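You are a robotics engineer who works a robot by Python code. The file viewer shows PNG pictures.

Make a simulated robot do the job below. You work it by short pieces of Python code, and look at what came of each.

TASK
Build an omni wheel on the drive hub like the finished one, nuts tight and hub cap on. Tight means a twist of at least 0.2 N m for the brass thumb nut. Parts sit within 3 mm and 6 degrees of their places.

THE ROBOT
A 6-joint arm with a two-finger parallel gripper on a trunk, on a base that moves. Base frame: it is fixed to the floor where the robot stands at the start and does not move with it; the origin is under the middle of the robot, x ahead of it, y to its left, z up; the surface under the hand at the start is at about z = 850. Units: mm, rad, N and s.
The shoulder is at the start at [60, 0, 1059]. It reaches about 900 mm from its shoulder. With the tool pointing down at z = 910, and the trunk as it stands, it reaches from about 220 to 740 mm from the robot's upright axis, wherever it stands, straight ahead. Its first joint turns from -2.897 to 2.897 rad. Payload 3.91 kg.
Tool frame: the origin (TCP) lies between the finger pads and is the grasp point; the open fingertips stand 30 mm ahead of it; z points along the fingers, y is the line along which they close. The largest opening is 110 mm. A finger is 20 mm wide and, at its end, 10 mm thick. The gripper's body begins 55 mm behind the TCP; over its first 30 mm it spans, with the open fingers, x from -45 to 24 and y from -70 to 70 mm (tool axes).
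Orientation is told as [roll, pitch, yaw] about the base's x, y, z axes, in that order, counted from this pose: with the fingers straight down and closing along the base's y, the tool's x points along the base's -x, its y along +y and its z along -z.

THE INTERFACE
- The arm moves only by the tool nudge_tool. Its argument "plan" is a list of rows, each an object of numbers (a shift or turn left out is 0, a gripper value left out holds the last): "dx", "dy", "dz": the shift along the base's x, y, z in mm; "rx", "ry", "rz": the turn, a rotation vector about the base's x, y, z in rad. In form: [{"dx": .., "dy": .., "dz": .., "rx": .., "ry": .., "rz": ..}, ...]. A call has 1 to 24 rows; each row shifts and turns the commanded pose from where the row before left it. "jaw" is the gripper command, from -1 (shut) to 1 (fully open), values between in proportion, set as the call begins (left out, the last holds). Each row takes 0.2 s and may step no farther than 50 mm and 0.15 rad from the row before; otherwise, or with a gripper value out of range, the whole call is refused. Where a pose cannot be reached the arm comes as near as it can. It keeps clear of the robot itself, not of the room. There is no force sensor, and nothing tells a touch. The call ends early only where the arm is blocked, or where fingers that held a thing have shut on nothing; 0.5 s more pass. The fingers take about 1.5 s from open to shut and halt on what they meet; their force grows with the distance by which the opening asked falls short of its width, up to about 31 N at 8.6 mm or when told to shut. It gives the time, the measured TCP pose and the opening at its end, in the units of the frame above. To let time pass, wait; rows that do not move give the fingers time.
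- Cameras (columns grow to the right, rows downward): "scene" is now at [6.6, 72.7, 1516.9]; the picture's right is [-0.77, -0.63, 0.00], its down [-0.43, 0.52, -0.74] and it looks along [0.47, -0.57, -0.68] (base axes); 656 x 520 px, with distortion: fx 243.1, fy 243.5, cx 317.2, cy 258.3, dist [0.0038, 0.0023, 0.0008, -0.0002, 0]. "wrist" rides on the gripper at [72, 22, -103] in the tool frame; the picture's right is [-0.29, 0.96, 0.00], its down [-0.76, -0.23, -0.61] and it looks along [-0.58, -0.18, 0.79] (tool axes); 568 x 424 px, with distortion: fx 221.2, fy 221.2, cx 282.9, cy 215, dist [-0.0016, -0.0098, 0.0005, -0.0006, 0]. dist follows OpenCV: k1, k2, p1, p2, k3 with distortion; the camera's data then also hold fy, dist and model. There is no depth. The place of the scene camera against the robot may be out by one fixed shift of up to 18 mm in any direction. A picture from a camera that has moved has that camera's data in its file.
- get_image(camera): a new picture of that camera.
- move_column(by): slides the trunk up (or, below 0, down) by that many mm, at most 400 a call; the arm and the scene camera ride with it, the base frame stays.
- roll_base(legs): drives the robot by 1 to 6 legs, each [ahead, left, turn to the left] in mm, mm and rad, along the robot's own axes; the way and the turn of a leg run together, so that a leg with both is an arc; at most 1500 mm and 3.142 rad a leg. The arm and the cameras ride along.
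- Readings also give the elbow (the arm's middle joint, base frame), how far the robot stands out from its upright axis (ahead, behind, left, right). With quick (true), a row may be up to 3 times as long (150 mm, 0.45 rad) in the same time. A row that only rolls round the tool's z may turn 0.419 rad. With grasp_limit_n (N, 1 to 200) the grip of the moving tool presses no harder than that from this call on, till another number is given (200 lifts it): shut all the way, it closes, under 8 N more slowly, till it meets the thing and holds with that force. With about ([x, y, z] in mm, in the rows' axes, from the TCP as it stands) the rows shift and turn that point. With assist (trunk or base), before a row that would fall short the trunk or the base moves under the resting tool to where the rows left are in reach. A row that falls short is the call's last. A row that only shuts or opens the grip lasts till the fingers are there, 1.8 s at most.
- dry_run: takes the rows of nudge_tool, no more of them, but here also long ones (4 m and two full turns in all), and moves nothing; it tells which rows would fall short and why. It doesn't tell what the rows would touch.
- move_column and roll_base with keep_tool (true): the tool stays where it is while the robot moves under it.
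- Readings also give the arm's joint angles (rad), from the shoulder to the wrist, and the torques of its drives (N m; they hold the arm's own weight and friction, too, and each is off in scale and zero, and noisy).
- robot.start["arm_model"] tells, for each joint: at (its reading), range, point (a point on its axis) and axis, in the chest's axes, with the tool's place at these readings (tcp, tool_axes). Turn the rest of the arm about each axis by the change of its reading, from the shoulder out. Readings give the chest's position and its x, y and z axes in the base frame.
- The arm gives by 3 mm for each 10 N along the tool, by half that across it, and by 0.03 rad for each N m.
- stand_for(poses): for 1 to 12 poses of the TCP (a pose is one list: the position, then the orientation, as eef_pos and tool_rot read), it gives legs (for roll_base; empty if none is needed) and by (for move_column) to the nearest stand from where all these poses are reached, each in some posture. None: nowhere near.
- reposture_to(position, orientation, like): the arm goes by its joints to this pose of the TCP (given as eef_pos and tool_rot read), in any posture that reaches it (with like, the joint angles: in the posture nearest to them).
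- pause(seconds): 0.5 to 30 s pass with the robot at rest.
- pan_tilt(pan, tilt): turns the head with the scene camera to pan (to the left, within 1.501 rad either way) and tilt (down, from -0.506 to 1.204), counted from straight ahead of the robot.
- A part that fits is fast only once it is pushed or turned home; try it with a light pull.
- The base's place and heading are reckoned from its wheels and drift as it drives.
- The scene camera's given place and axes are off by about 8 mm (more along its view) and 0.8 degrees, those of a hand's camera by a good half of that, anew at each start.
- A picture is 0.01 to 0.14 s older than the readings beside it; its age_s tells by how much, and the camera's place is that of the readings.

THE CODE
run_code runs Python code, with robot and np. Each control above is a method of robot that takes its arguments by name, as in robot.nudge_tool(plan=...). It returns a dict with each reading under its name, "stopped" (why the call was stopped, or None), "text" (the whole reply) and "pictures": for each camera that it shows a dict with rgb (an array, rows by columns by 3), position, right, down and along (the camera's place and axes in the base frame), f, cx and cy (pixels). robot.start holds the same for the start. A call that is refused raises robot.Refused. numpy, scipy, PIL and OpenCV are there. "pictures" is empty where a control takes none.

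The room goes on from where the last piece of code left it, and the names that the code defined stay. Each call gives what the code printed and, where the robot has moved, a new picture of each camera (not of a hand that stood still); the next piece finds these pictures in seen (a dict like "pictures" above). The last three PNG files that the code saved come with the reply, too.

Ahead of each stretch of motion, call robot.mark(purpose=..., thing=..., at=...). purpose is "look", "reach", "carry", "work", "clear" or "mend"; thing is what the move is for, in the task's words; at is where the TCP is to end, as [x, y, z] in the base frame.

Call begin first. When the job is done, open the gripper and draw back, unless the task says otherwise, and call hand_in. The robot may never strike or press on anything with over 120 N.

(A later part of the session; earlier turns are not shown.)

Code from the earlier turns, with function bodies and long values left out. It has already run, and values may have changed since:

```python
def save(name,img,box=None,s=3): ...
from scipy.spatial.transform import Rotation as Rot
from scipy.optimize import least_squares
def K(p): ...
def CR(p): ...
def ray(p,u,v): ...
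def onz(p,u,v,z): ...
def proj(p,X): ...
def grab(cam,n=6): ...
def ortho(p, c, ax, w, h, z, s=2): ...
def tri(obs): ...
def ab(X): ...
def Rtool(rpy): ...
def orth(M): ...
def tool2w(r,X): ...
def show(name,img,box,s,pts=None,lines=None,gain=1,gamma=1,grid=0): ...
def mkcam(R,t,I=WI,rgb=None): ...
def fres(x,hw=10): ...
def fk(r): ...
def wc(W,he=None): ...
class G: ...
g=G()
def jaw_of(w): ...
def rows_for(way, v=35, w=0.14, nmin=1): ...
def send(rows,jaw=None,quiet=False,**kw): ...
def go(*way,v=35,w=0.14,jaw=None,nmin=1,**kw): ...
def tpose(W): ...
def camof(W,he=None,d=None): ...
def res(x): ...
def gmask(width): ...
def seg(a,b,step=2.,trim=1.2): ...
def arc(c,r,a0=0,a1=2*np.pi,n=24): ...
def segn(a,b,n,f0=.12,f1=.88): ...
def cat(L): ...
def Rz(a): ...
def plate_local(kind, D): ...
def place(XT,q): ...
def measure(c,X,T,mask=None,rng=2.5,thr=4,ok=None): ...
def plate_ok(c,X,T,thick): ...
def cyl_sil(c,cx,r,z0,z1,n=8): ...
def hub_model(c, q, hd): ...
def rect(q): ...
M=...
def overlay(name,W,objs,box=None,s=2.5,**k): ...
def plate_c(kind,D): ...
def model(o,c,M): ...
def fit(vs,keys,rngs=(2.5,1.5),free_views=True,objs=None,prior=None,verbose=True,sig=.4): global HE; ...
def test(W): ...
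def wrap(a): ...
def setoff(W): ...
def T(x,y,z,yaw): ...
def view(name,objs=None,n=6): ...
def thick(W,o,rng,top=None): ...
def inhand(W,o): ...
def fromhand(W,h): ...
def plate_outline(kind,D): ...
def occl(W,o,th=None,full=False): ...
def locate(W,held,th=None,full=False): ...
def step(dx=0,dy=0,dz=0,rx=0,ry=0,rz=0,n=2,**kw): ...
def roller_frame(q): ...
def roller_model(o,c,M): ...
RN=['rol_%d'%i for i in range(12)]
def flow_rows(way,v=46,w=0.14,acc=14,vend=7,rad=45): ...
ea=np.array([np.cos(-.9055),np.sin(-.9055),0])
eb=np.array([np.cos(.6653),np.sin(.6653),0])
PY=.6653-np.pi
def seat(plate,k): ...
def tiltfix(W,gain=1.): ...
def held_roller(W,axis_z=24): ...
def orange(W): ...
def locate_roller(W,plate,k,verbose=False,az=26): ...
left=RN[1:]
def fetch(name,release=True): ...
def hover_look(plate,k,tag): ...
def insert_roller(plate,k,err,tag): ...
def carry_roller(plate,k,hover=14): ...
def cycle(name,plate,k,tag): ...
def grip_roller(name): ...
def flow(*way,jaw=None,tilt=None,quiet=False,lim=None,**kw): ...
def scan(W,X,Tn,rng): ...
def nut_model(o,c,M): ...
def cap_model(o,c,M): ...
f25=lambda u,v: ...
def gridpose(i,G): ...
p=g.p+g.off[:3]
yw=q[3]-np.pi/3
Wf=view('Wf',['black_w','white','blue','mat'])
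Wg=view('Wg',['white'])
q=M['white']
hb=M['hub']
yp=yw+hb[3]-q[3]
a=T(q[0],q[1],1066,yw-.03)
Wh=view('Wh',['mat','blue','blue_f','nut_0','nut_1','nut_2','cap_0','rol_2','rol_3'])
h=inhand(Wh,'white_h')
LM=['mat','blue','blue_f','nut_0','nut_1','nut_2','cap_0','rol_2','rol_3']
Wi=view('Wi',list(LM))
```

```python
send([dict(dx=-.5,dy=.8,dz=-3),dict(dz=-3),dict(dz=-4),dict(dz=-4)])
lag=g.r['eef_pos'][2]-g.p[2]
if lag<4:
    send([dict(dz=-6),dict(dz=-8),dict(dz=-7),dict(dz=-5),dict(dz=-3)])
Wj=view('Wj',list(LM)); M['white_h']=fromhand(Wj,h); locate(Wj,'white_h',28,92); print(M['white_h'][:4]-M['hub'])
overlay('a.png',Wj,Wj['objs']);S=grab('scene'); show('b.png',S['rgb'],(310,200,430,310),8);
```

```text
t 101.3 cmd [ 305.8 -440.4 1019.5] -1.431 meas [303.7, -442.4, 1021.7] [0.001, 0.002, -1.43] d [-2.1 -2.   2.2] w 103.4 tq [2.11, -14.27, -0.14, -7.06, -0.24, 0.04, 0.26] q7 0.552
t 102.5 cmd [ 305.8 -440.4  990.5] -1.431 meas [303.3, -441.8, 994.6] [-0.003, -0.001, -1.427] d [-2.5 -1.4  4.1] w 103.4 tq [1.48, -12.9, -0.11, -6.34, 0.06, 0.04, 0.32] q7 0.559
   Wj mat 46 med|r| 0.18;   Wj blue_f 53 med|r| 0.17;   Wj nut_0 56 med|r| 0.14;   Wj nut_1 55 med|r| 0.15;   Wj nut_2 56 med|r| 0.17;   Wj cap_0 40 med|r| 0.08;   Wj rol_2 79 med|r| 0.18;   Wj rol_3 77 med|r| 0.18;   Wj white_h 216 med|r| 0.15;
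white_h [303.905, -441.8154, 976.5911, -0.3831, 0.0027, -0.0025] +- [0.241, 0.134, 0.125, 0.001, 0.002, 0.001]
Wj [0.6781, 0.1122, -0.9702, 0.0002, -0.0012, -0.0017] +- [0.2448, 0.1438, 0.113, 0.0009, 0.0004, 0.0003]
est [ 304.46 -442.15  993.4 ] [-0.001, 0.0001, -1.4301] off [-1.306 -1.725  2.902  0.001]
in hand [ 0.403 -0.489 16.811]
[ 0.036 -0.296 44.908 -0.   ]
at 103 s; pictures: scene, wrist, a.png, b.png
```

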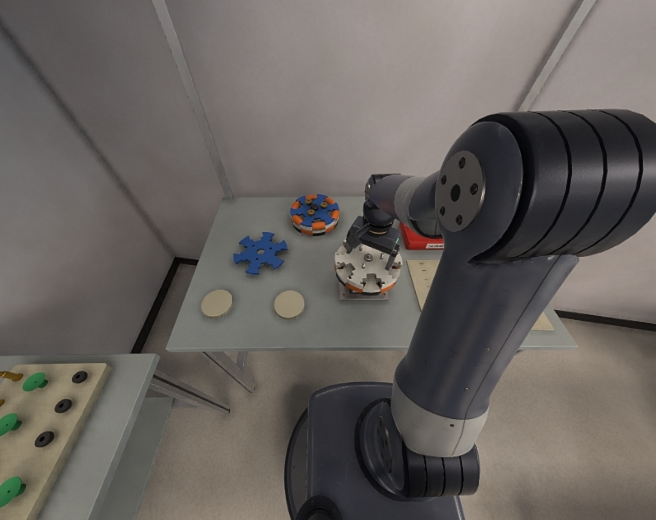

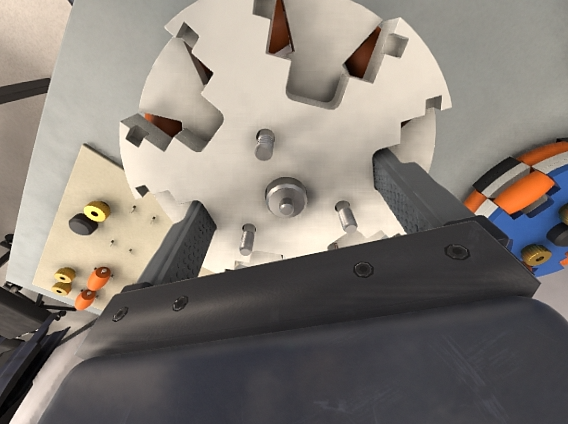

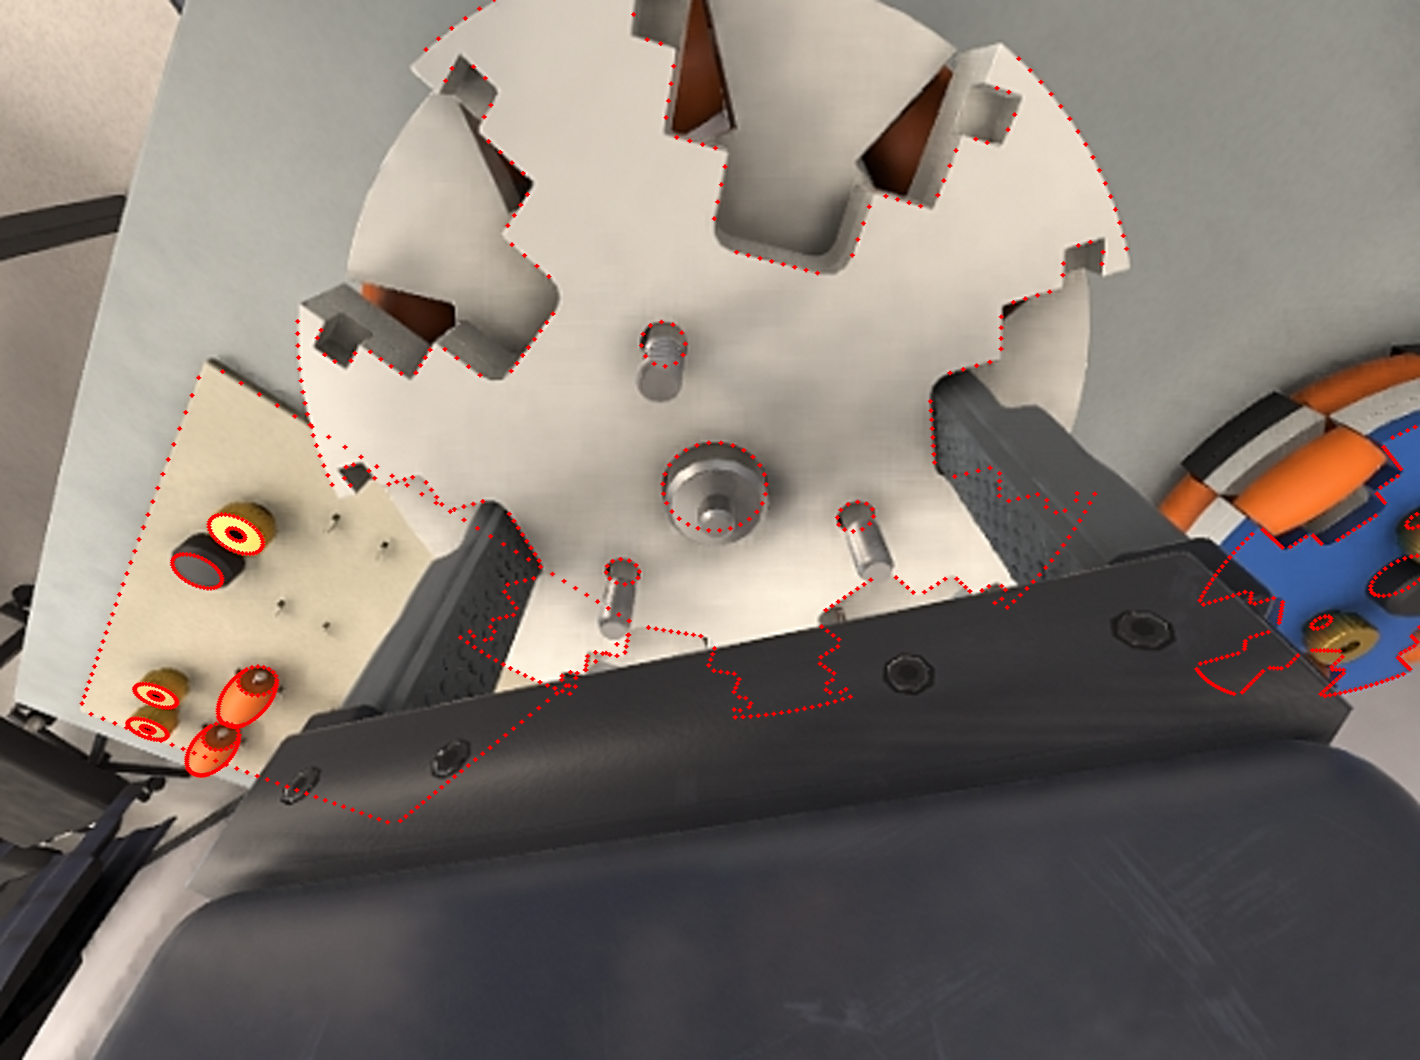

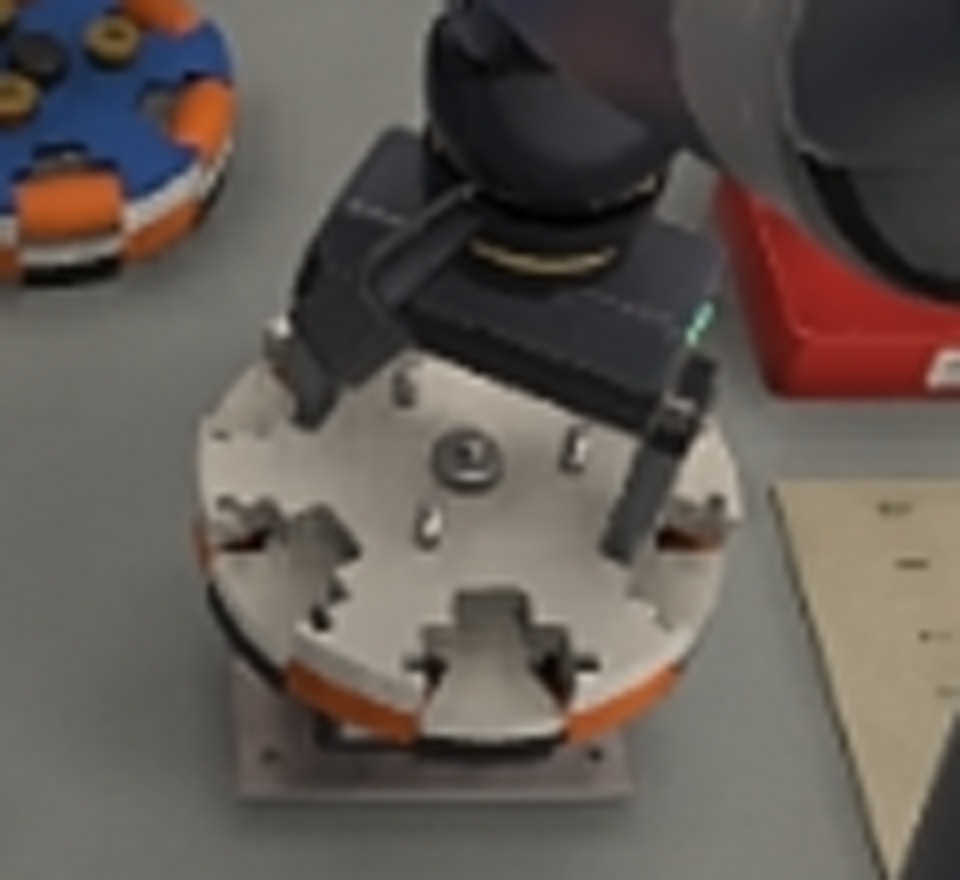

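```python
M['white_w']=np.r_[M['white_h'][:4]]; M['white_w'][2]=976.2
def seat(plate,k):
    q=M[plate]; th=q[3]+(0 if plate.startswith('black') else np.pi/6)+k*np.pi/3
    P=q[:3]+80*np.array([np.cos(th),np.sin(th),0]); ps=th+np.pi/2
    while ps>-.6: ps-=np.pi
    while ps<=-.6-np.pi: ps+=np.pi
    return P,ps,wrap(th)
def fetch(name,thing='roller',opening=34):
    q=M[name]; p=g.p+g.off[:3]; y0=g.yaw
    robot.mark(purpose='clear',thing=thing,at=[float(p[0]),float(p[1]),float(p[2]+40)])
    send([{}],jaw=jaw_of(opening))
    d=p[:2]-q[:2]; c=M['hub'][:2]-q[:2]; t=np.clip(c@d/(d@d),0,1); near=np.linalg.norm(c-t*d)
    zc=max(1045,p[2]+42) if near<76 else p[2]+42
    u=d/np.linalg.norm(d); s_in=c@u-np.sqrt(max(135**2-(c@c-(c@u)**2),0)); f=float(np.clip((s_in-15)/np.linalg.norm(d),0.05,.8)); m=q[:2]+f*d
    a0=T(p[0],p[1],p[2]+22,y0); a=T(p[0],p[1],zc,y0); pre=[a0,a]
    if opening>40: flow(a,vend=25); pre=[]
    robot.mark(purpose='reach',thing='roller',at=[float(q[0]),float(q[1]),891.5]); g.off=g.poff.copy()
    flow(*pre,T(m[0],m[1],zc,y0+(PY-y0)*.4),T(q[0],q[1],945,PY),T(q[0],q[1],907,PY),jaw=jaw_of(34))
    grip_roller(name)
def grip_roller(name):
    q=M[name]; near=[k for k in left if abs((M[k][:3]-q[:3])@eb)<100]
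    W=view('P'+name,near,n=4); W['d']=g.pd.copy(); fit([W['name']],[],rngs=(4,2.5,1.2),verbose=False); g.pd=np.r_[W['d'][:3],0,0,0]; setoff(W); g.poff=g.off.copy()
    c=camof(W); X,Tn=model(name,c,M); idx,e,n=measure(c,X,Tn,W['mask'],2); rr=np.median(np.abs(((proj(c,X[idx])-e)*n).sum(1))); print('roller fit',len(idx),round(rr,2),'d',W['d'][:3]); assert rr<.6 and len(idx)>30
    flow(T(q[0],q[1],899.5,PY),T(q[0],q[1],891.5,PY),v=8)
    send([{}],jaw=-1); assert 21<g.r['grip_width']<31; left.remove(name)
PY=M['grid'][3]-np.pi
print([seat('white_w',k)[1] for k in range(6)],[( (M[n]-M['rol_2'][:3])@ea,(M[n]-M['rol_2'][:3])@eb) for n in ('nut_1','nut_2')])
cycle('rol_2','white_w',0,'w0')
```

```text
[np.float64(-1.4303106671029742), np.float64(-3.52470576949617), np.float64(-2.477508218299572), np.float64(-1.4303106671029742), np.float64(-3.52470576949617), np.float64(-2.4775082182995716)] [(np.float64(-44.98650979771291), np.float64(-36.05368834133761)), (np.float64(-40.944659870267415), np.float64(-83.92388843440483))]
t 102.9 cmd [ 305.8 -440.4  990.5] -1.431 meas [303.5, -441.9, 994.6] [-0.005, 0.001, -1.427] d [-2.3 -1.5  4.1] w 103.4 tq [1.44, -13.61, -0.07, -6.08, 0.19, 0.01, 0.23] q7 0.56
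t 105.2 cmd [ -31.9 -619.7  905.9] -2.475 meas [311.0, -440.5, 1053.8] [0.101, 0.023, -1.468] d [342.9 179.2 147.9] w 72.5 tq [14.02, -8.28, 0.03, -0.22, -5.65, 1.7, 0.47] q7 0.503
STOPPED time: 105.2
eef_pos: [311.0, -440.5, 1053.8]
tool_rot: [0.101, 0.023, -1.468]
grip_width: 72.5
joint angles: [0.01, 0.36, 0.0, 1.592, 0.112, 1.159, 0.503]
joint torques: [14.02, -8.28, 0.03, -0.22, -5.65, 1.7, 0.47]
elbow: [107.4, -210.1, 1411.6]
joints allow a turn about the tool's z of: [2.443, -3.491]
trunk travel left (down, up): [-499.0, 91.0]
robot x, y, heading: [8.9, -83.3, -0.913]
stands out: [517.0, 296.0, 297.0, 296.0]
chest position: [10.7, -80.0, 1059.6]
chest axes: [[0.6113, -0.7914, -0.001], [0.7914, 0.6113, -0.0036], [0.0034, 0.0014, 1.0]]
head pan, tilt: [0.0, 0.901]
stopped in row 5: the arm was blocked; the commanded pose is now the measured one
Traceback (most recent call last):
  File "code28", line 11, in cycle
    fetch(name); carry_roller(plate,k); W,err=hover_look(plate,k,tag); W,e=insert_roller(plate,k,err,tag)
    ~~~~~^^^^^^
  File "code38", line 18, in fetch
    flow(*pre,T(m[0],m[1],zc,y0+(PY-y0)*.4),T(q[0],q[1],945,PY),T(q[0],q[1],907,PY),jaw=jaw_of(34))
    ~~~~^^^^^^^^^^^^^^^^^^^^^^^^^^^^^^^^^^^^^^^^^^^^^^^^^^^^^^^^^^^^^^^^^^^^^^^^^^^^^^^^^^^^^^^^^^^
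  File "code31", line 8, in flow
    return send(rows,jaw,quiet,**({} if lim is None else dict(grasp_limit_n=lim)))
  File "code9", line 28, in send
    if r['stopped']: print('STOPPED',r['text']); raise RuntimeError(r['stopped'])
                                                 ^^^^^^^^^^^^^^^^^^^^^^^^^^^^^^^^
RuntimeError: stopped in row 5: the arm was blocked; the commanded pose is now the measured one
at 105 s; pictures: scene, wrist
```

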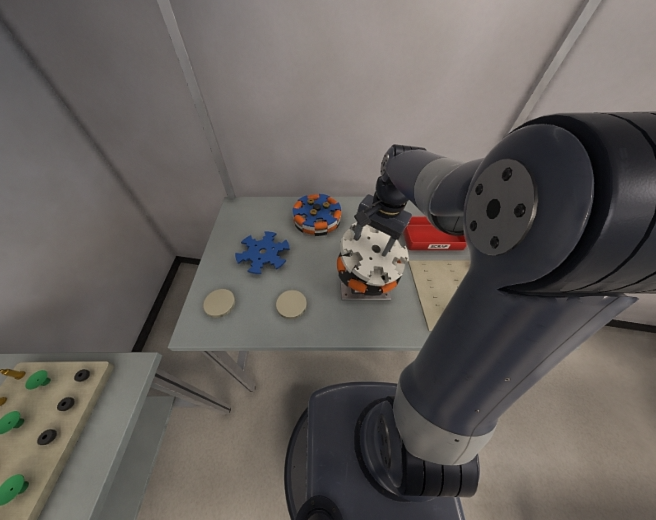

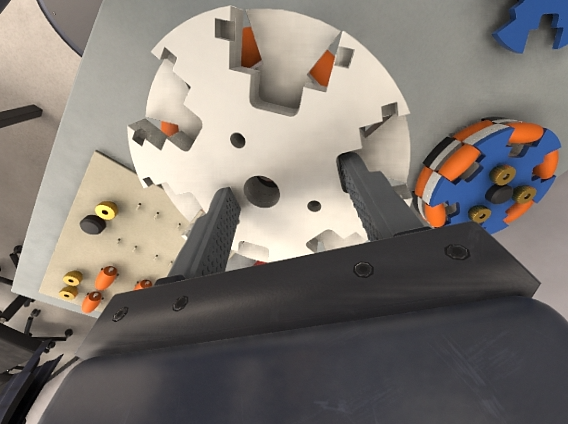

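```python
g.p=np.array(g.r['eef_pos']); g.yaw=g.r['tool_rot'][2]
Wk=view('Wk',list(LM)); S=grab('scene')
show('a.png',Wk['rgb'],(100,0,440,290),4.2,grid=20); show('b.png',S['rgb'],(320,190,430,310),9);
c=camof(Wk); p,R,e=test(Wk); print(p,e,Wk['position'])
loc=np.array([[0,0,0],[36,0,0],[-18,31.18,0]]); uv=np.array([(262,191),(314.5,206),(237.5,140)])
s=least_squares(lambda q:np.r_[(proj(c,place((loc,loc),q)[0])-uv).ravel(),q[4:]/.3],[304,-441,1020,-.383,0,0]); print(s.x,s.fun); M['white_h']=s.x
overlay('c.png',Wk,['white_h']+LM);
```

```text
[ 312.098 -440.104 1053.463] [ 0.101  0.024 -1.468] [ 317.4 -369.  1159.8]
[ 298.538 -440.384 1022.678   -0.397    0.093   -0.313] [-0.148  0.143  0.047 -0.111  0.086 -0.027  0.309 -1.042]
at 108 s; pictures: a.png, b.png, c.png
```

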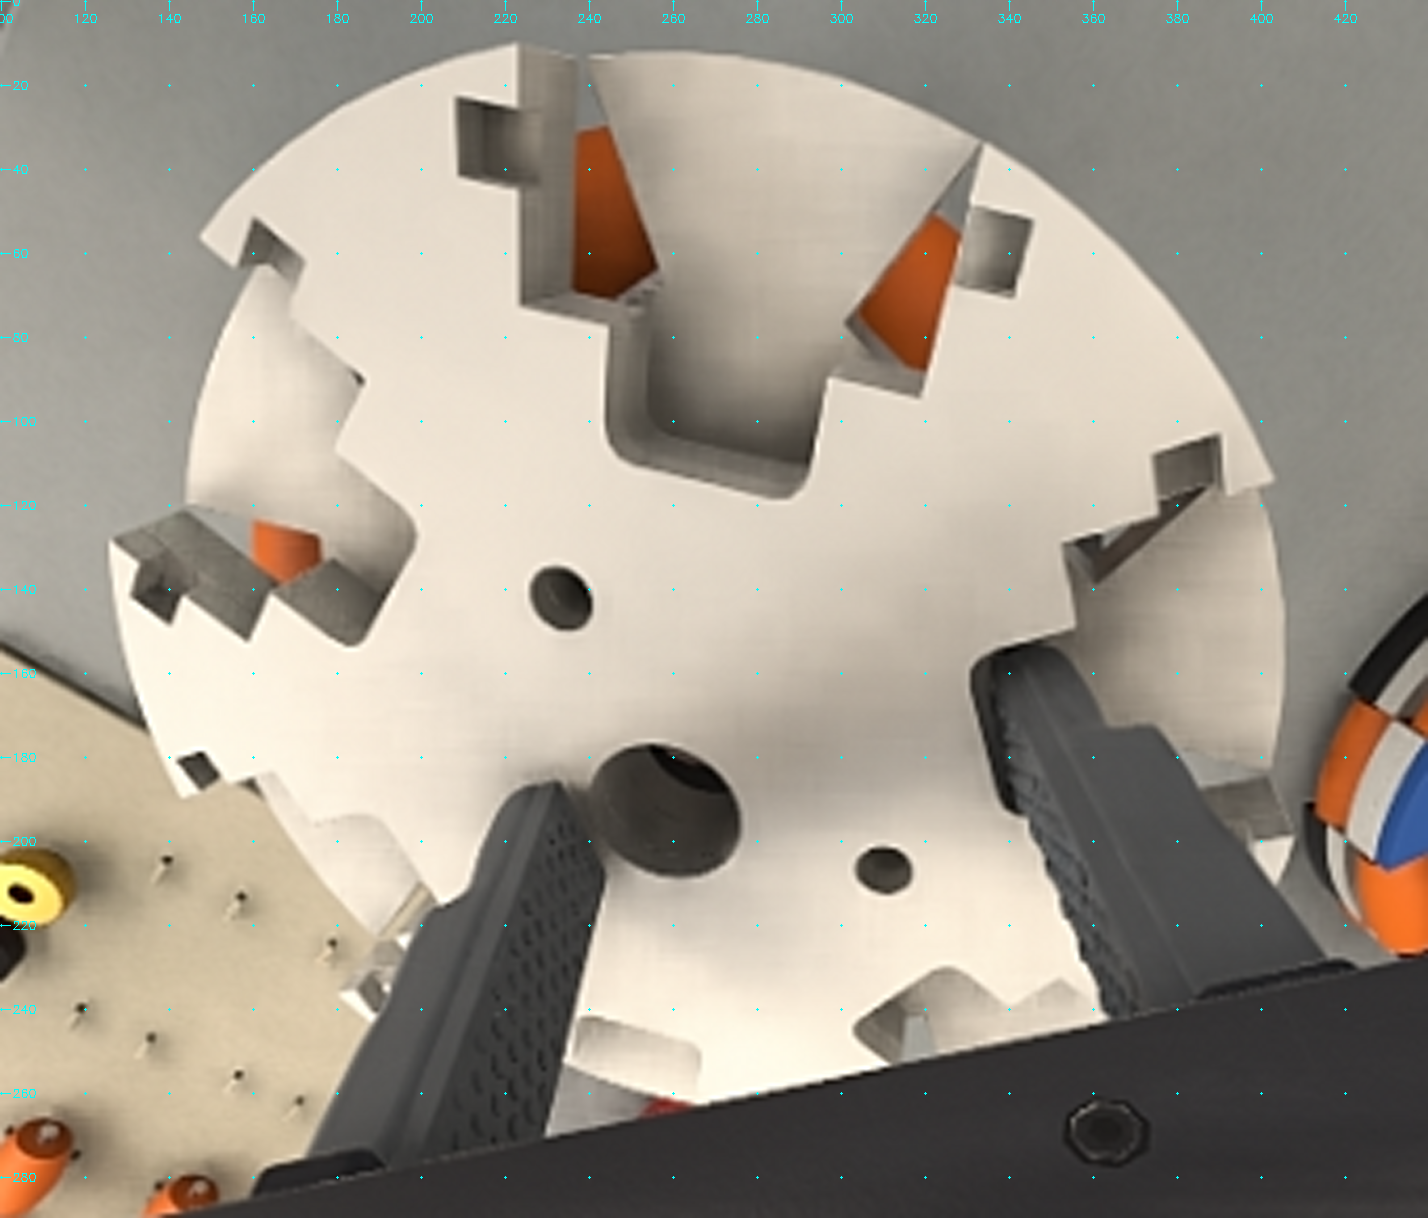

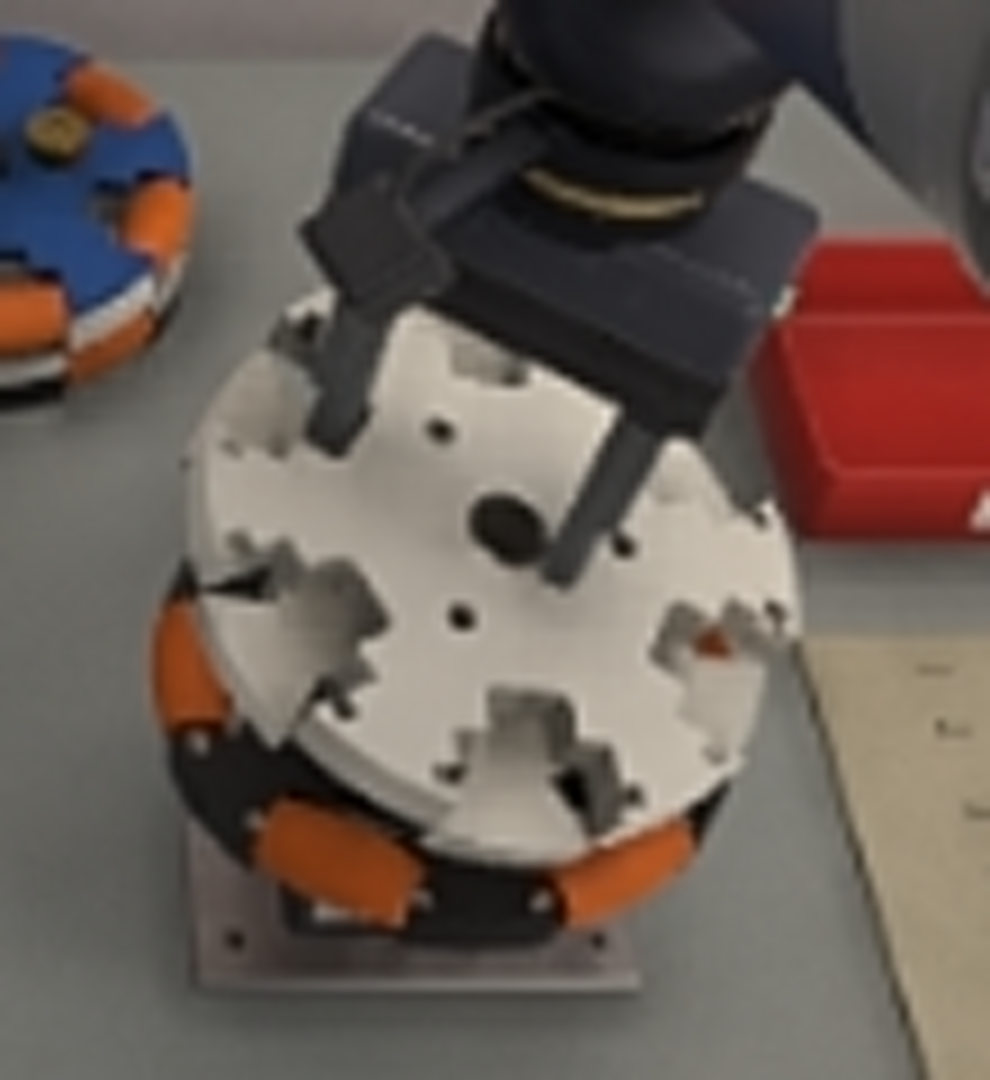

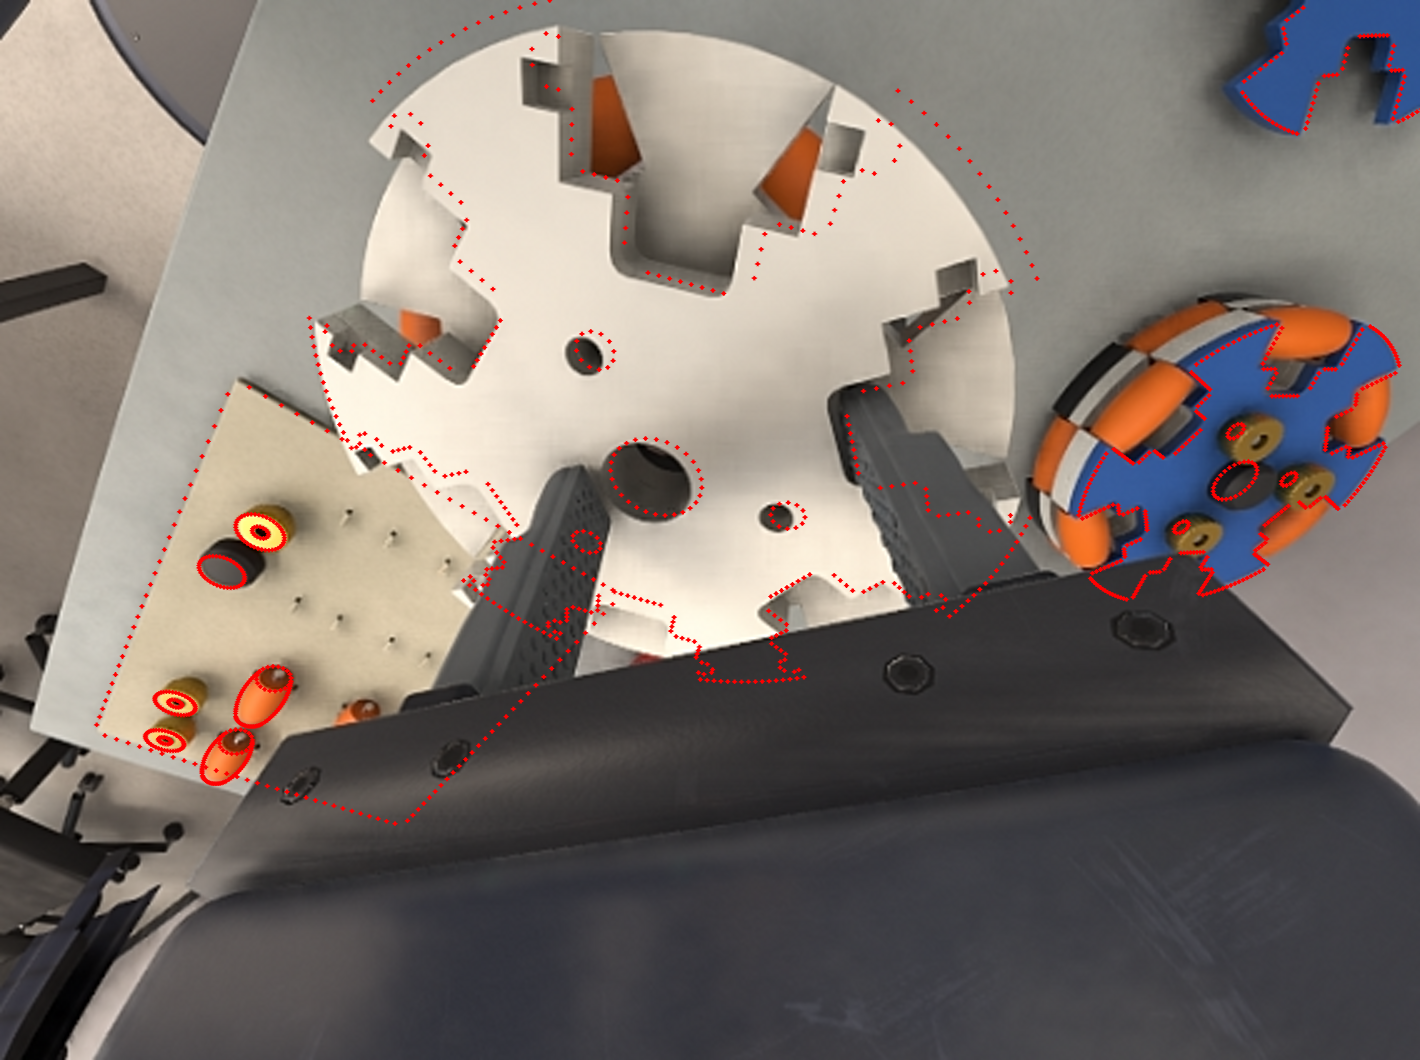

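```python
robot.mark(purpose='mend',thing='white plate',at=[304.,-441.5,993.])
r=robot.pause(seconds=.5); print(r['text']); g.r={k:v for k,v in r.items() if k!='pictures'}
Wk=view('Wk',list(LM)); c=camof(Wk)
loc=np.array([[0,0,0],[36,0,0],[-18,31.18,0],[-24,88.8,0],[24,88.8,0],[-24,65.5,0],[24,65.5,0]]); uv=(np.array([(665,810),(885,870),(562,598),(518,44),(984,143),(521,305),(921,397)])+.5)/4.2-.5+[100,0]
s=least_squares(lambda q:np.r_[(proj(c,place((loc,loc),q)[0])-uv).ravel(),q[4:]/.3],[304,-441,1020,-.383,0,0]); print(s.x,s.fun); M['white_h']=s.x
locate(Wk,'white_h',28,92)
overlay('c.png',Wk,['white_h']+LM);
q=M['white_h']
for k in range(3):
    l=np.array([[36*np.cos(k*2*np.pi/3),36*np.sin(k*2*np.pi/3),-27.75]]); print('hole bottom',place((l,l),q)[0]-np.r_[place((l,l),M['hub'])[0][0,:2],997])
l=np.array([[0,0,-27.75]]); print(place((l,l),q)[0]-M['hub'][:3])
```

```text
time: 109.1
eef_pos: [312.9, -439.9, 1056.5]
tool_rot: [0.102, 0.023, -1.468]
grip_width: 65.6
joint angles: [0.005, 0.358, 0.0, 1.587, 0.113, 1.164, 0.506]
joint torques: [15.18, -6.52, 0.17, 0.94, -5.97, 1.56, 0.44]
elbow: [105.8, -209.2, 1411.0]
trunk travel left (down, up): [-499.0, 91.0]
robot x, y, heading: [9.0, -83.3, -0.913]
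stands out: [517.0, 296.0, 297.0, 296.0]
chest position: [10.7, -79.7, 1059.6]
chest axes: [[0.6115, -0.7913, -0.0007], [0.7912, 0.6115, -0.0037], [0.0034, 0.0017, 1.0]]
head pan, tilt: [0.0, 0.901]
[ 295.846 -441.659 1022.216   -0.372    0.021   -0.303] [ 0.179  0.372 -0.327 -0.405  0.179  0.178  0.397 -0.256 -0.173 -0.35  -0.196  0.166 -0.093  0.402  0.072 -1.011]
   Wk mat 46 med|r| 0.07;   Wk blue 50 med|r| 0.14;   Wk blue_f 222 med|r| 0.12;   Wk nut_0 56 med|r| 0.12;   Wk nut_1 56 med|r| 0.10;   Wk nut_2 56 med|r| 0.14;   Wk cap_0 40 med|r| 0.07;   Wk rol_2 80 med|r| 0.16;   Wk rol_3 80 med|r| 0.09;   Wk white_h 240 med|r| 0.10;
white_h [295.7301, -441.6638, 1022.8327, -0.369, 0.0092, -0.3011] +- [0.165, 0.1, 0.091, 0.001, 0.001, 0.001]
Wk [0.4548, 0.0907, -0.0596, -0.0005, -0.0003, -0.0002] +- [0.1703, 0.1127, 0.0701, 0.0005, 0.0003, 0.0002]
est [ 312.83 -439.3  1055.59] [0.1045, 0.0231, -1.4675] off [1.831 1.2   1.788 0.   ]
in hand [ -1.344 -20.574  30.754]
hole bottom [[-1.217  0.53   9.174]]
hole bottom [[-0.206  0.039 -1.989]]
hole bottom [[ 1.697 -0.247 -9.187]]
[[ 0.092  0.107 64.65 ]]
at 110 s; pictures: scene, wrist, c.png
```

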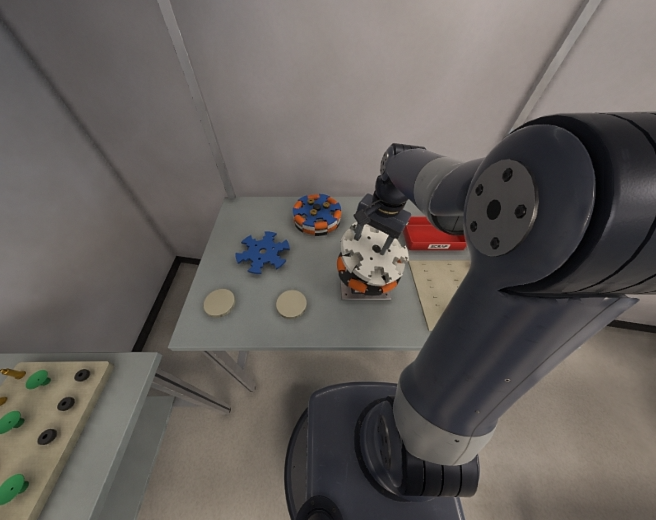

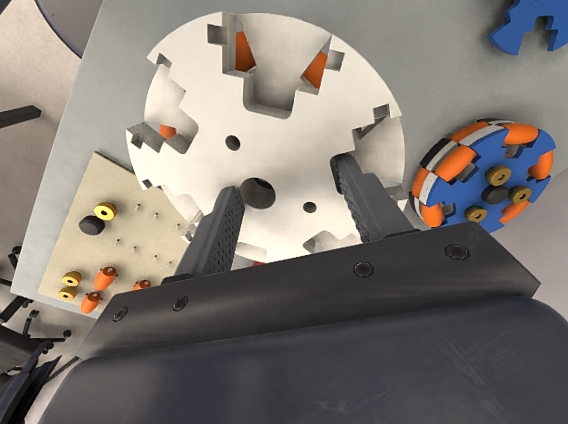

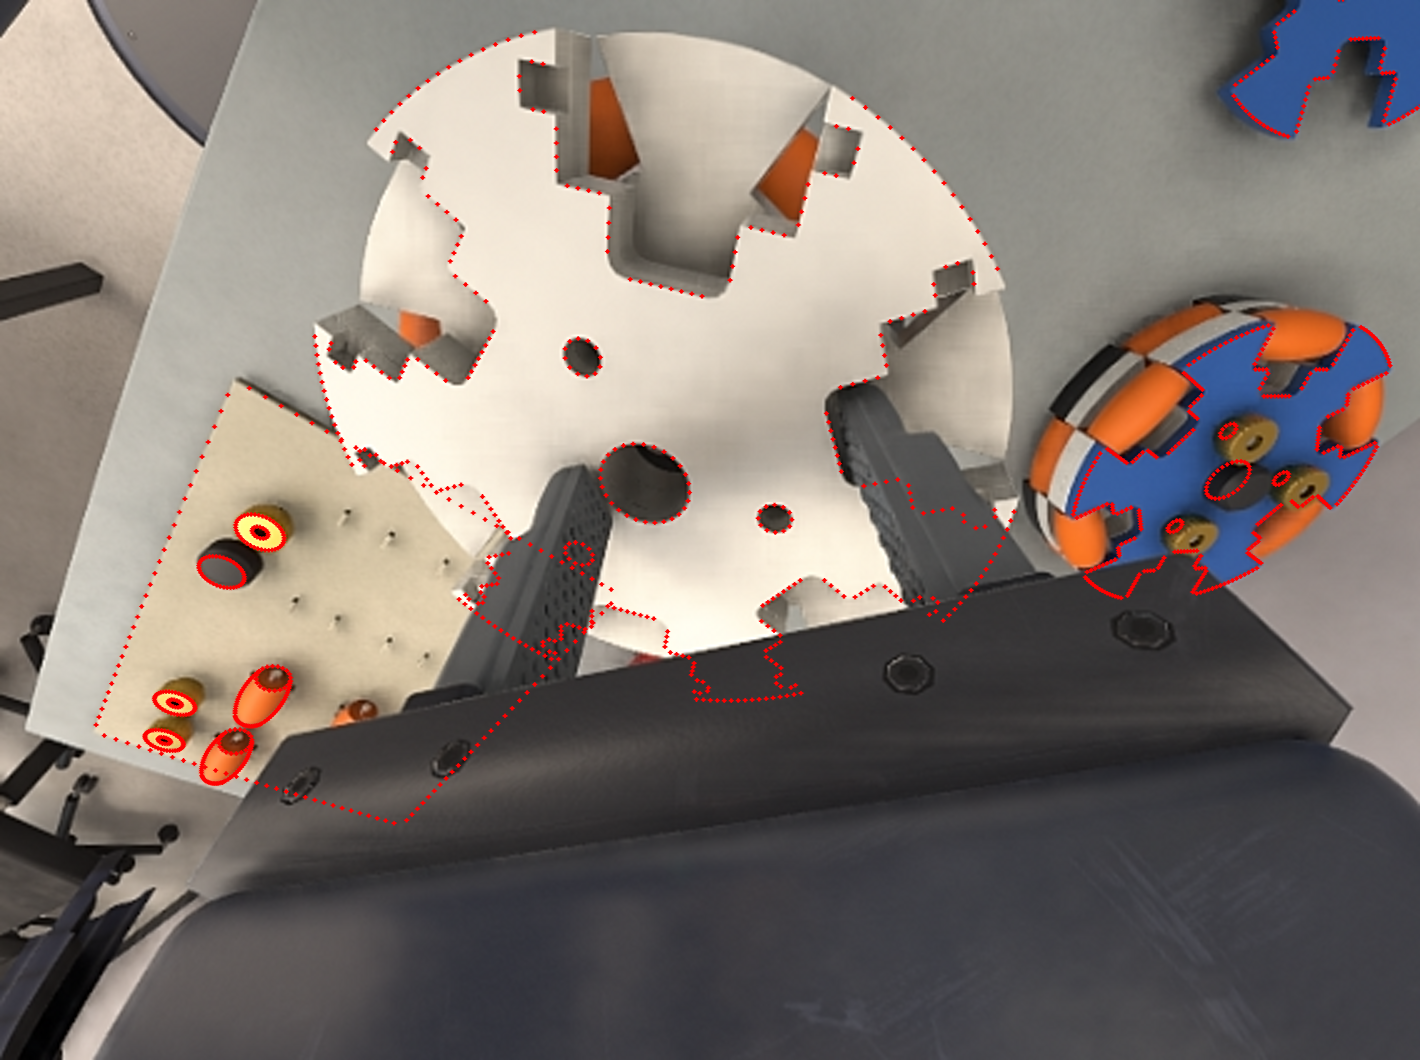

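```python
def state(name):
    W=view(name,list(LM),n=3); g.p=np.array(g.r['eef_pos']); g.yaw=g.r['tool_rot'][2]; W['cmd']=(g.p.copy(),g.yaw)
    m=occl(W,'white_h',28,92)
    for o in LM: W['mask_'+o]=W['mask']|m
    fit([name],[],rngs=(4,2,1.2),verbose=False); fit([name],['white_h'],objs=['white_h'],rngs=(10,8,6,4,2,1.2),free_views=False); q=M['white_h']; p,R,e=test(W); print('tool',p,e)
    for k in range(3):
        l=np.array([[36*np.cos(k*2*np.pi/3),36*np.sin(k*2*np.pi/3),-27.75]]); print('hole bottom',place((l,l),q)[0]-np.r_[place((l,l),M['hub'])[0][0,:2],997])
    Ro=Rot.from_rotvec([q[4],q[5],0]).as_matrix()@Rz(q[3]+np.pi/6)
    for sg in (1,-1): print('tip in plate frame',Ro.T@(p+R@[0,sg*g.r['grip_width']/2,30]-q[:3]))
    overlay('a.png',W,['white_h']+LM); return W
r=send([{}],jaw=jaw_of(72)); print(r['text']); Wl=state('Wl')
```

```text
t 117.0 cmd [ 311.  -440.5 1053.8] -1.468 meas [309.1, -439.8, 1053.1] [0.102, 0.03, -1.47] d [-1.9  0.7 -0.7] w 77.1 tq [9.78, -8.03, -0.26, -2.09, -3.84, 0.82, 0.45] q7 0.503
time: 117.0
eef_pos: [309.1, -439.8, 1053.1]
tool_rot: [0.102, 0.03, -1.47]
grip_width: 77.1
joint angles: [0.012, 0.361, 0.0, 1.59, 0.113, 1.164, 0.503]
joint torques: [9.78, -8.03, -0.26, -2.09, -3.84, 0.82, 0.45]
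elbow: [104.9, -210.1, 1409.0]
joints allow a turn about the tool's z of: [2.443, -3.491]
trunk travel left (down, up): [-499.0, 91.0]
robot x, y, heading: [8.9, -83.3, -0.913]
stands out: [516.0, 296.0, 296.0, 296.0]
chest position: [10.8, -81.7, 1059.1]
chest axes: [[0.6114, -0.7913, -0.0006], [0.7913, 0.6114, -0.0024], [0.0022, 0.001, 1.0]]
head pan, tilt: [0.0, 0.901]
   Wl white_h 245 med|r| 0.13;
white_h [297.0513, -441.5048, 1022.2145, -0.3903, -0.0196, -0.274] +- [0.033, 0.028, 0.058, 0.001, 0.001, 0.001]
tool [ 308.752 -440.563 1053.237] [ 0.102  0.03  -1.47 ]
hole bottom [[-0.687 -0.673  7.777]]
hole bottom [[ 1.222 -0.507 -3.482]]
hole bottom [[ 1.534 -0.389 -8.781]]
tip in plate frame [52.559 -1.063 -9.261]
tip in plate frame [-23.397   1.511   3.716]
at 117 s; pictures: scene, wrist, a.png
```

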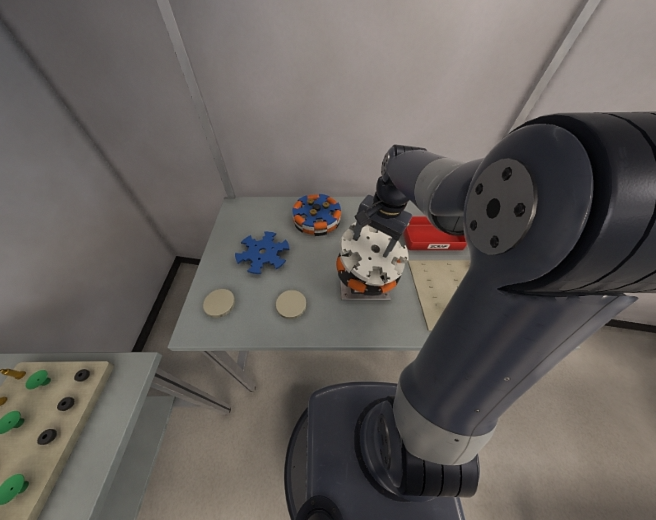

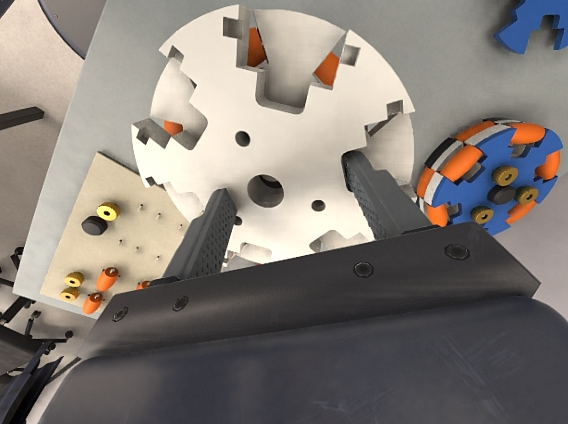

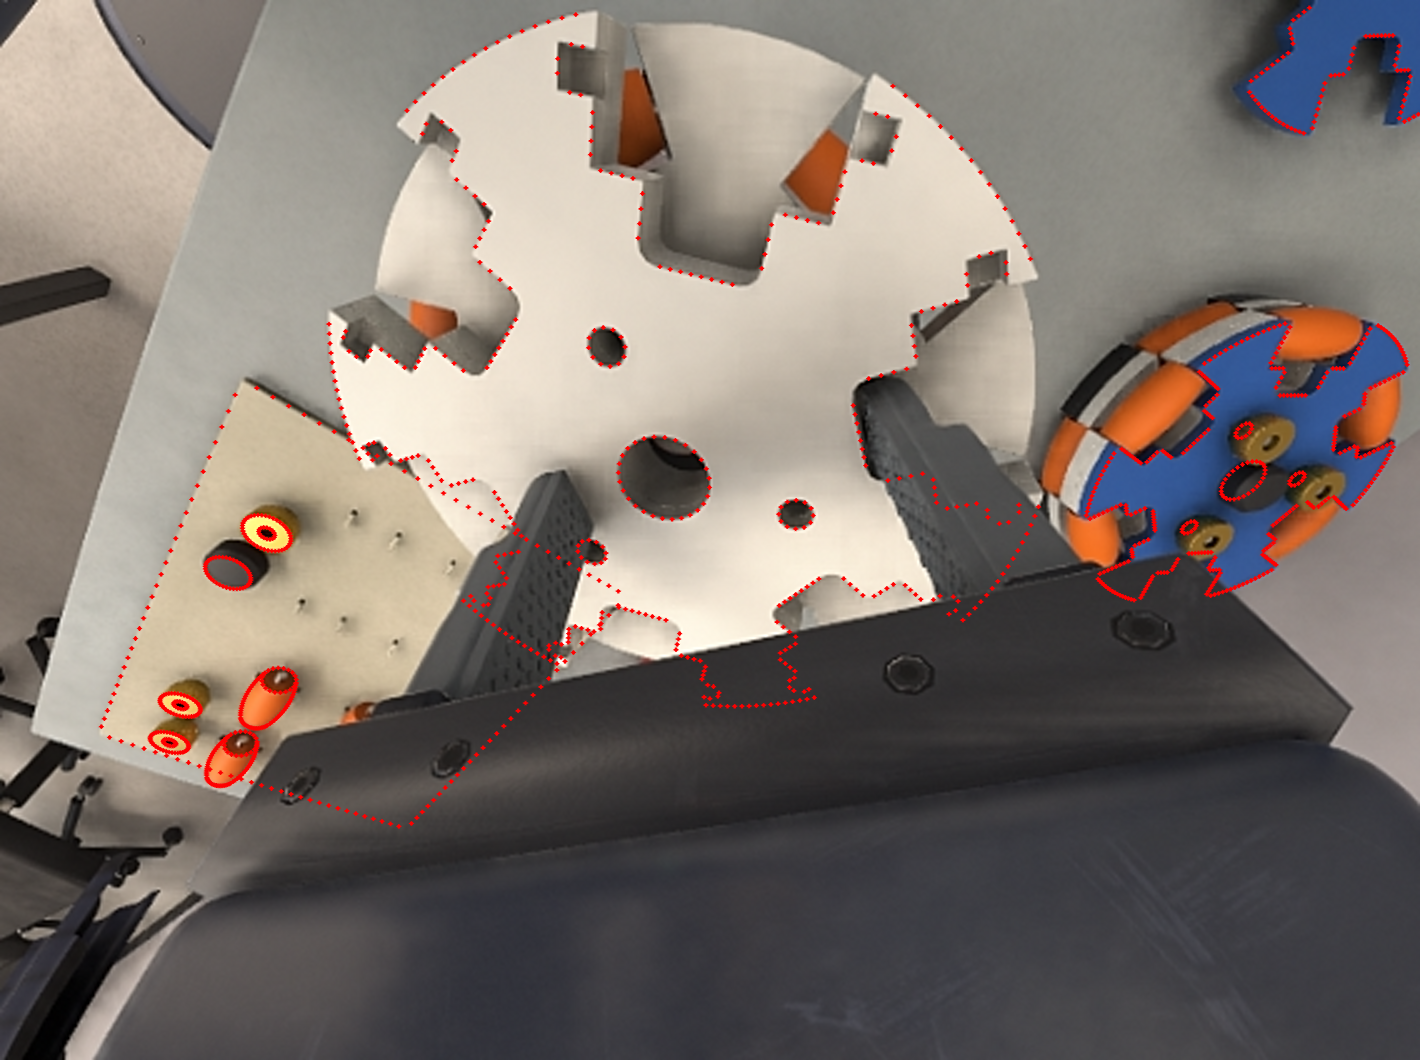

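```python
for w in (81,91,101,110):
    F=(g.r['joint torques'][0]-1.5)/.41; dx=-float(np.clip(4.5-(F-13)/2.3*.7,2,5))
    r=send([dict(dx=dx,dy=.1*dx,dz=-.3)],jaw=jaw_of(w))
    if (r['joint torques'][0]-1.5)/.41<1.5: break
Wm=state('Wm')
```

```text
t 117.9 cmd [ 306.8 -440.  1052.8] -1.47 meas [305.0, -441.1, 1052.6] [0.104, 0.028, -1.471] d [-1.8 -1.1 -0.2] w 84.1 tq [8.5, -9.12, -0.11, -2.47, -3.03, 0.58, 0.53] q7 0.499
t 118.6 cmd [ 303.5 -440.4 1052.5] -1.47 meas [302.2, -441.6, 1050.3] [0.096, 0.036, -1.475] d [-1.3 -1.2 -2.2] w 93.5 tq [8.01, -10.86, 0.21, -4.22, -2.7, 0.39, 0.43] q7 0.492
t 119.3 cmd [ 299.9 -440.7 1052.2] -1.47 meas [296.9, -441.6, 1048.8] [0.094, 0.032, -1.472] d [-3.  -0.9 -3.4] w 103.4 tq [7.1, -11.03, -0.16, -4.72, -2.35, 0.3, 0.46] q7 0.487
t 120.0 cmd [ 295.6 -441.1 1051.9] -1.47 meas [294.1, -441.7, 1048.4] [0.099, 0.031, -1.472] d [-1.5 -0.6 -3.5] w 110.0 tq [7.22, -10.67, 0.01, -3.45, -2.46, 0.7, 0.35] q7 0.476
   Wm white_h 267 med|r| 0.12;
white_h [298.2514, -441.8432, 1021.3413, -0.3913, -0.0072, -0.2301] +- [0.035, 0.029, 0.046, 0.001, 0.001, 0.001]
tool [ 293.867 -442.426 1048.647] [ 0.098  0.031 -1.473]
hole bottom [[-0.291 -0.771  5.01 ]]
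hole bottom [[ 1.16  -0.487 -4.015]]
hole bottom [[ 1.261 -0.31  -9.026]]
tip in plate frame [52.516 -1.124 -9.252]
tip in plate frame [-56.478   2.928   5.027]
at 120 s; pictures: scene, wrist, a.png
```

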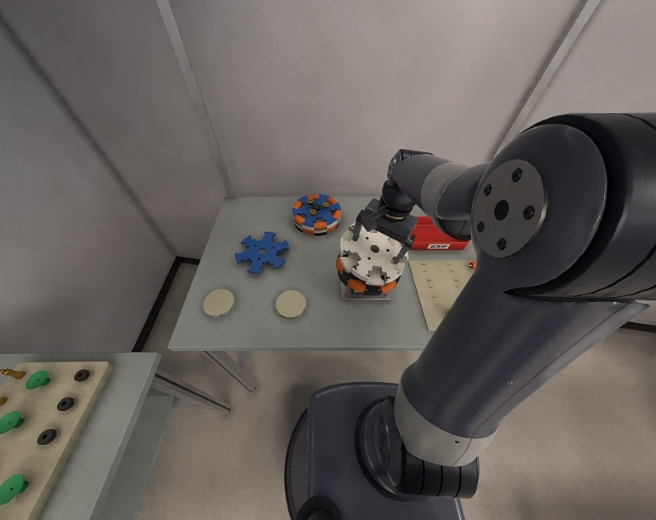

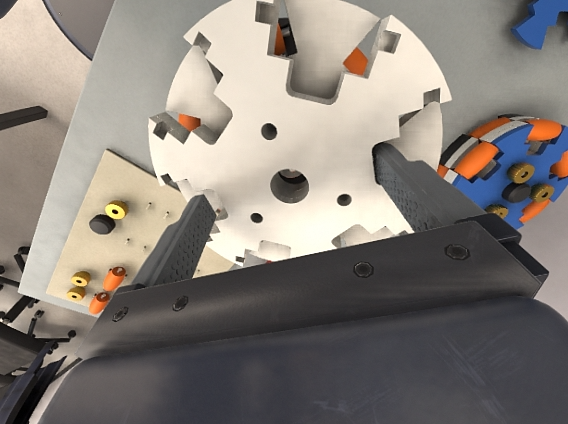

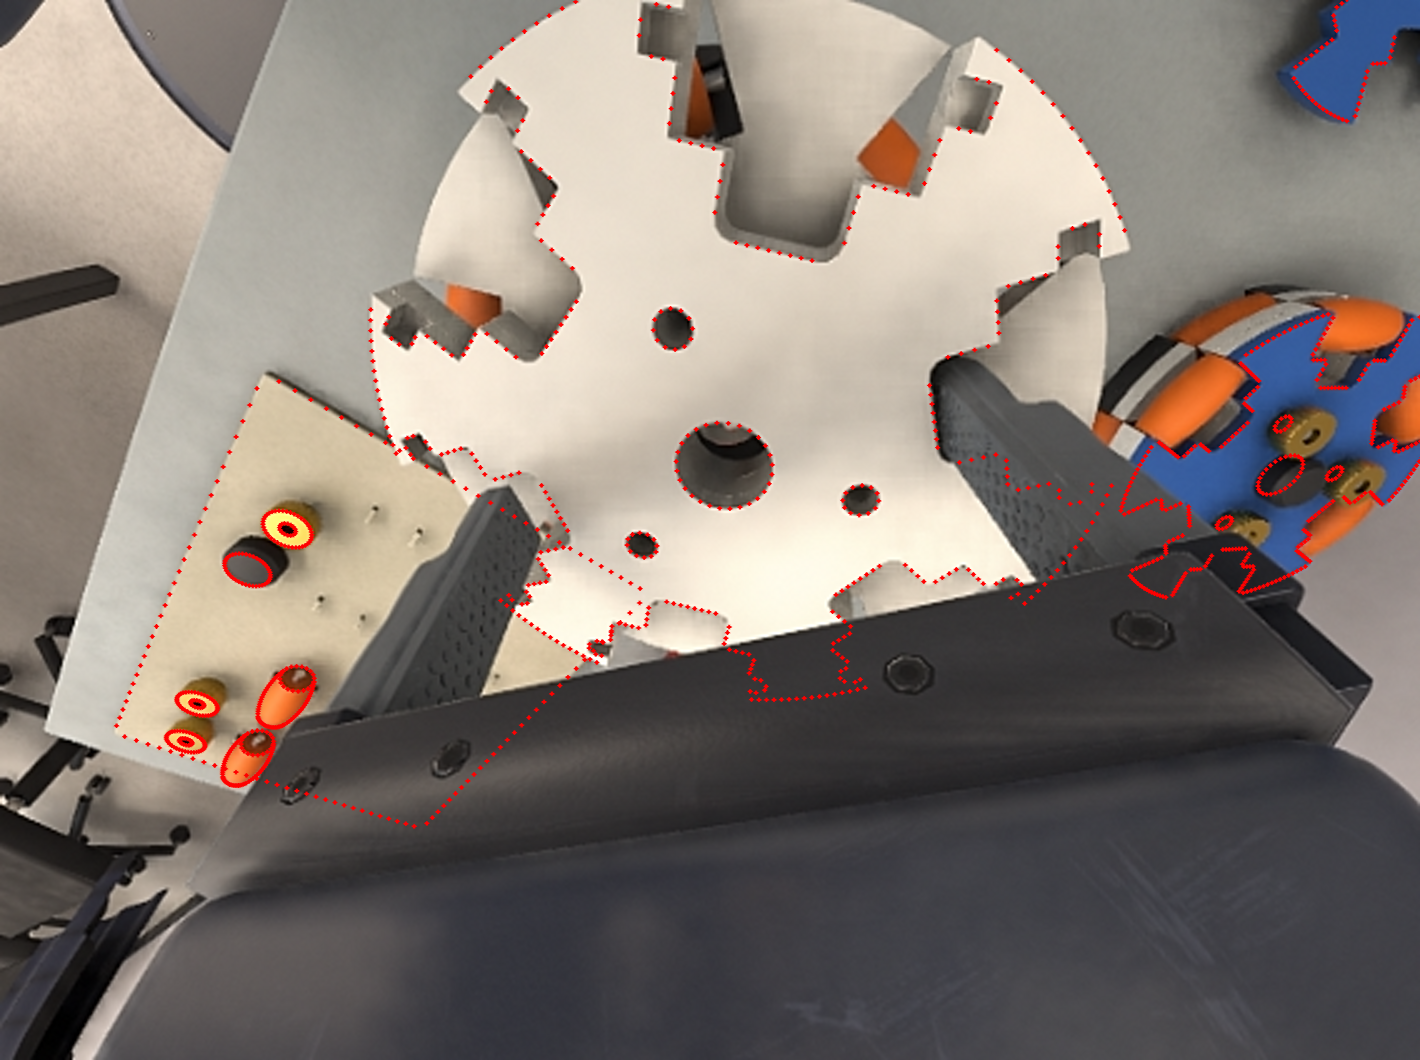

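```python
p,R,e=test(Wm); ab_=[float(x) for x in R@[0,55,30]]
r=send([dict(rz=.035,dx=.5,dz=-1),dict(dx=1.5,dy=.2,dz=-2.5),dict(dx=1.5,dy=.2,dz=-2.5),dict(dx=1,dy=.1,dz=-2)],about=ab_)
M['white_h']=M['white_h']+[2.5,0,-2.5,0,0,.09]; Wn=state('Wn')
```

```text
t 121.1 cmd [ 298.6 -441.2 1040.4] -1.437 meas [296.7, -444.6, 1040.2] [0.096, 0.033, -1.442] d [-1.9 -3.4 -0.2] w 109.9 tq [5.68, -11.36, -0.04, -5.17, -1.92, 0.15, 0.5] q7 0.445
   Wn white_h 250 med|r| 0.10;
white_h [300.7145, -441.6413, 1018.8041, -0.3983, -0.0217, -0.1325] +- [0.034, 0.028, 0.044, 0.0, 0.001, 0.001]
tool [ 296.497 -444.642 1040.991] [ 0.097  0.032 -1.441]
hole bottom [[-0.009 -1.181 -1.009]]
hole bottom [[ 1.149 -0.664 -7.063]]
hole bottom [[ 0.396 -0.321 -9.016]]
tip in plate frame [52.285 -1.17  -9.189]
tip in plate frame [-57.559  -1.192  -5.672]
at 121 s; pictures: scene, wrist, a.png
```

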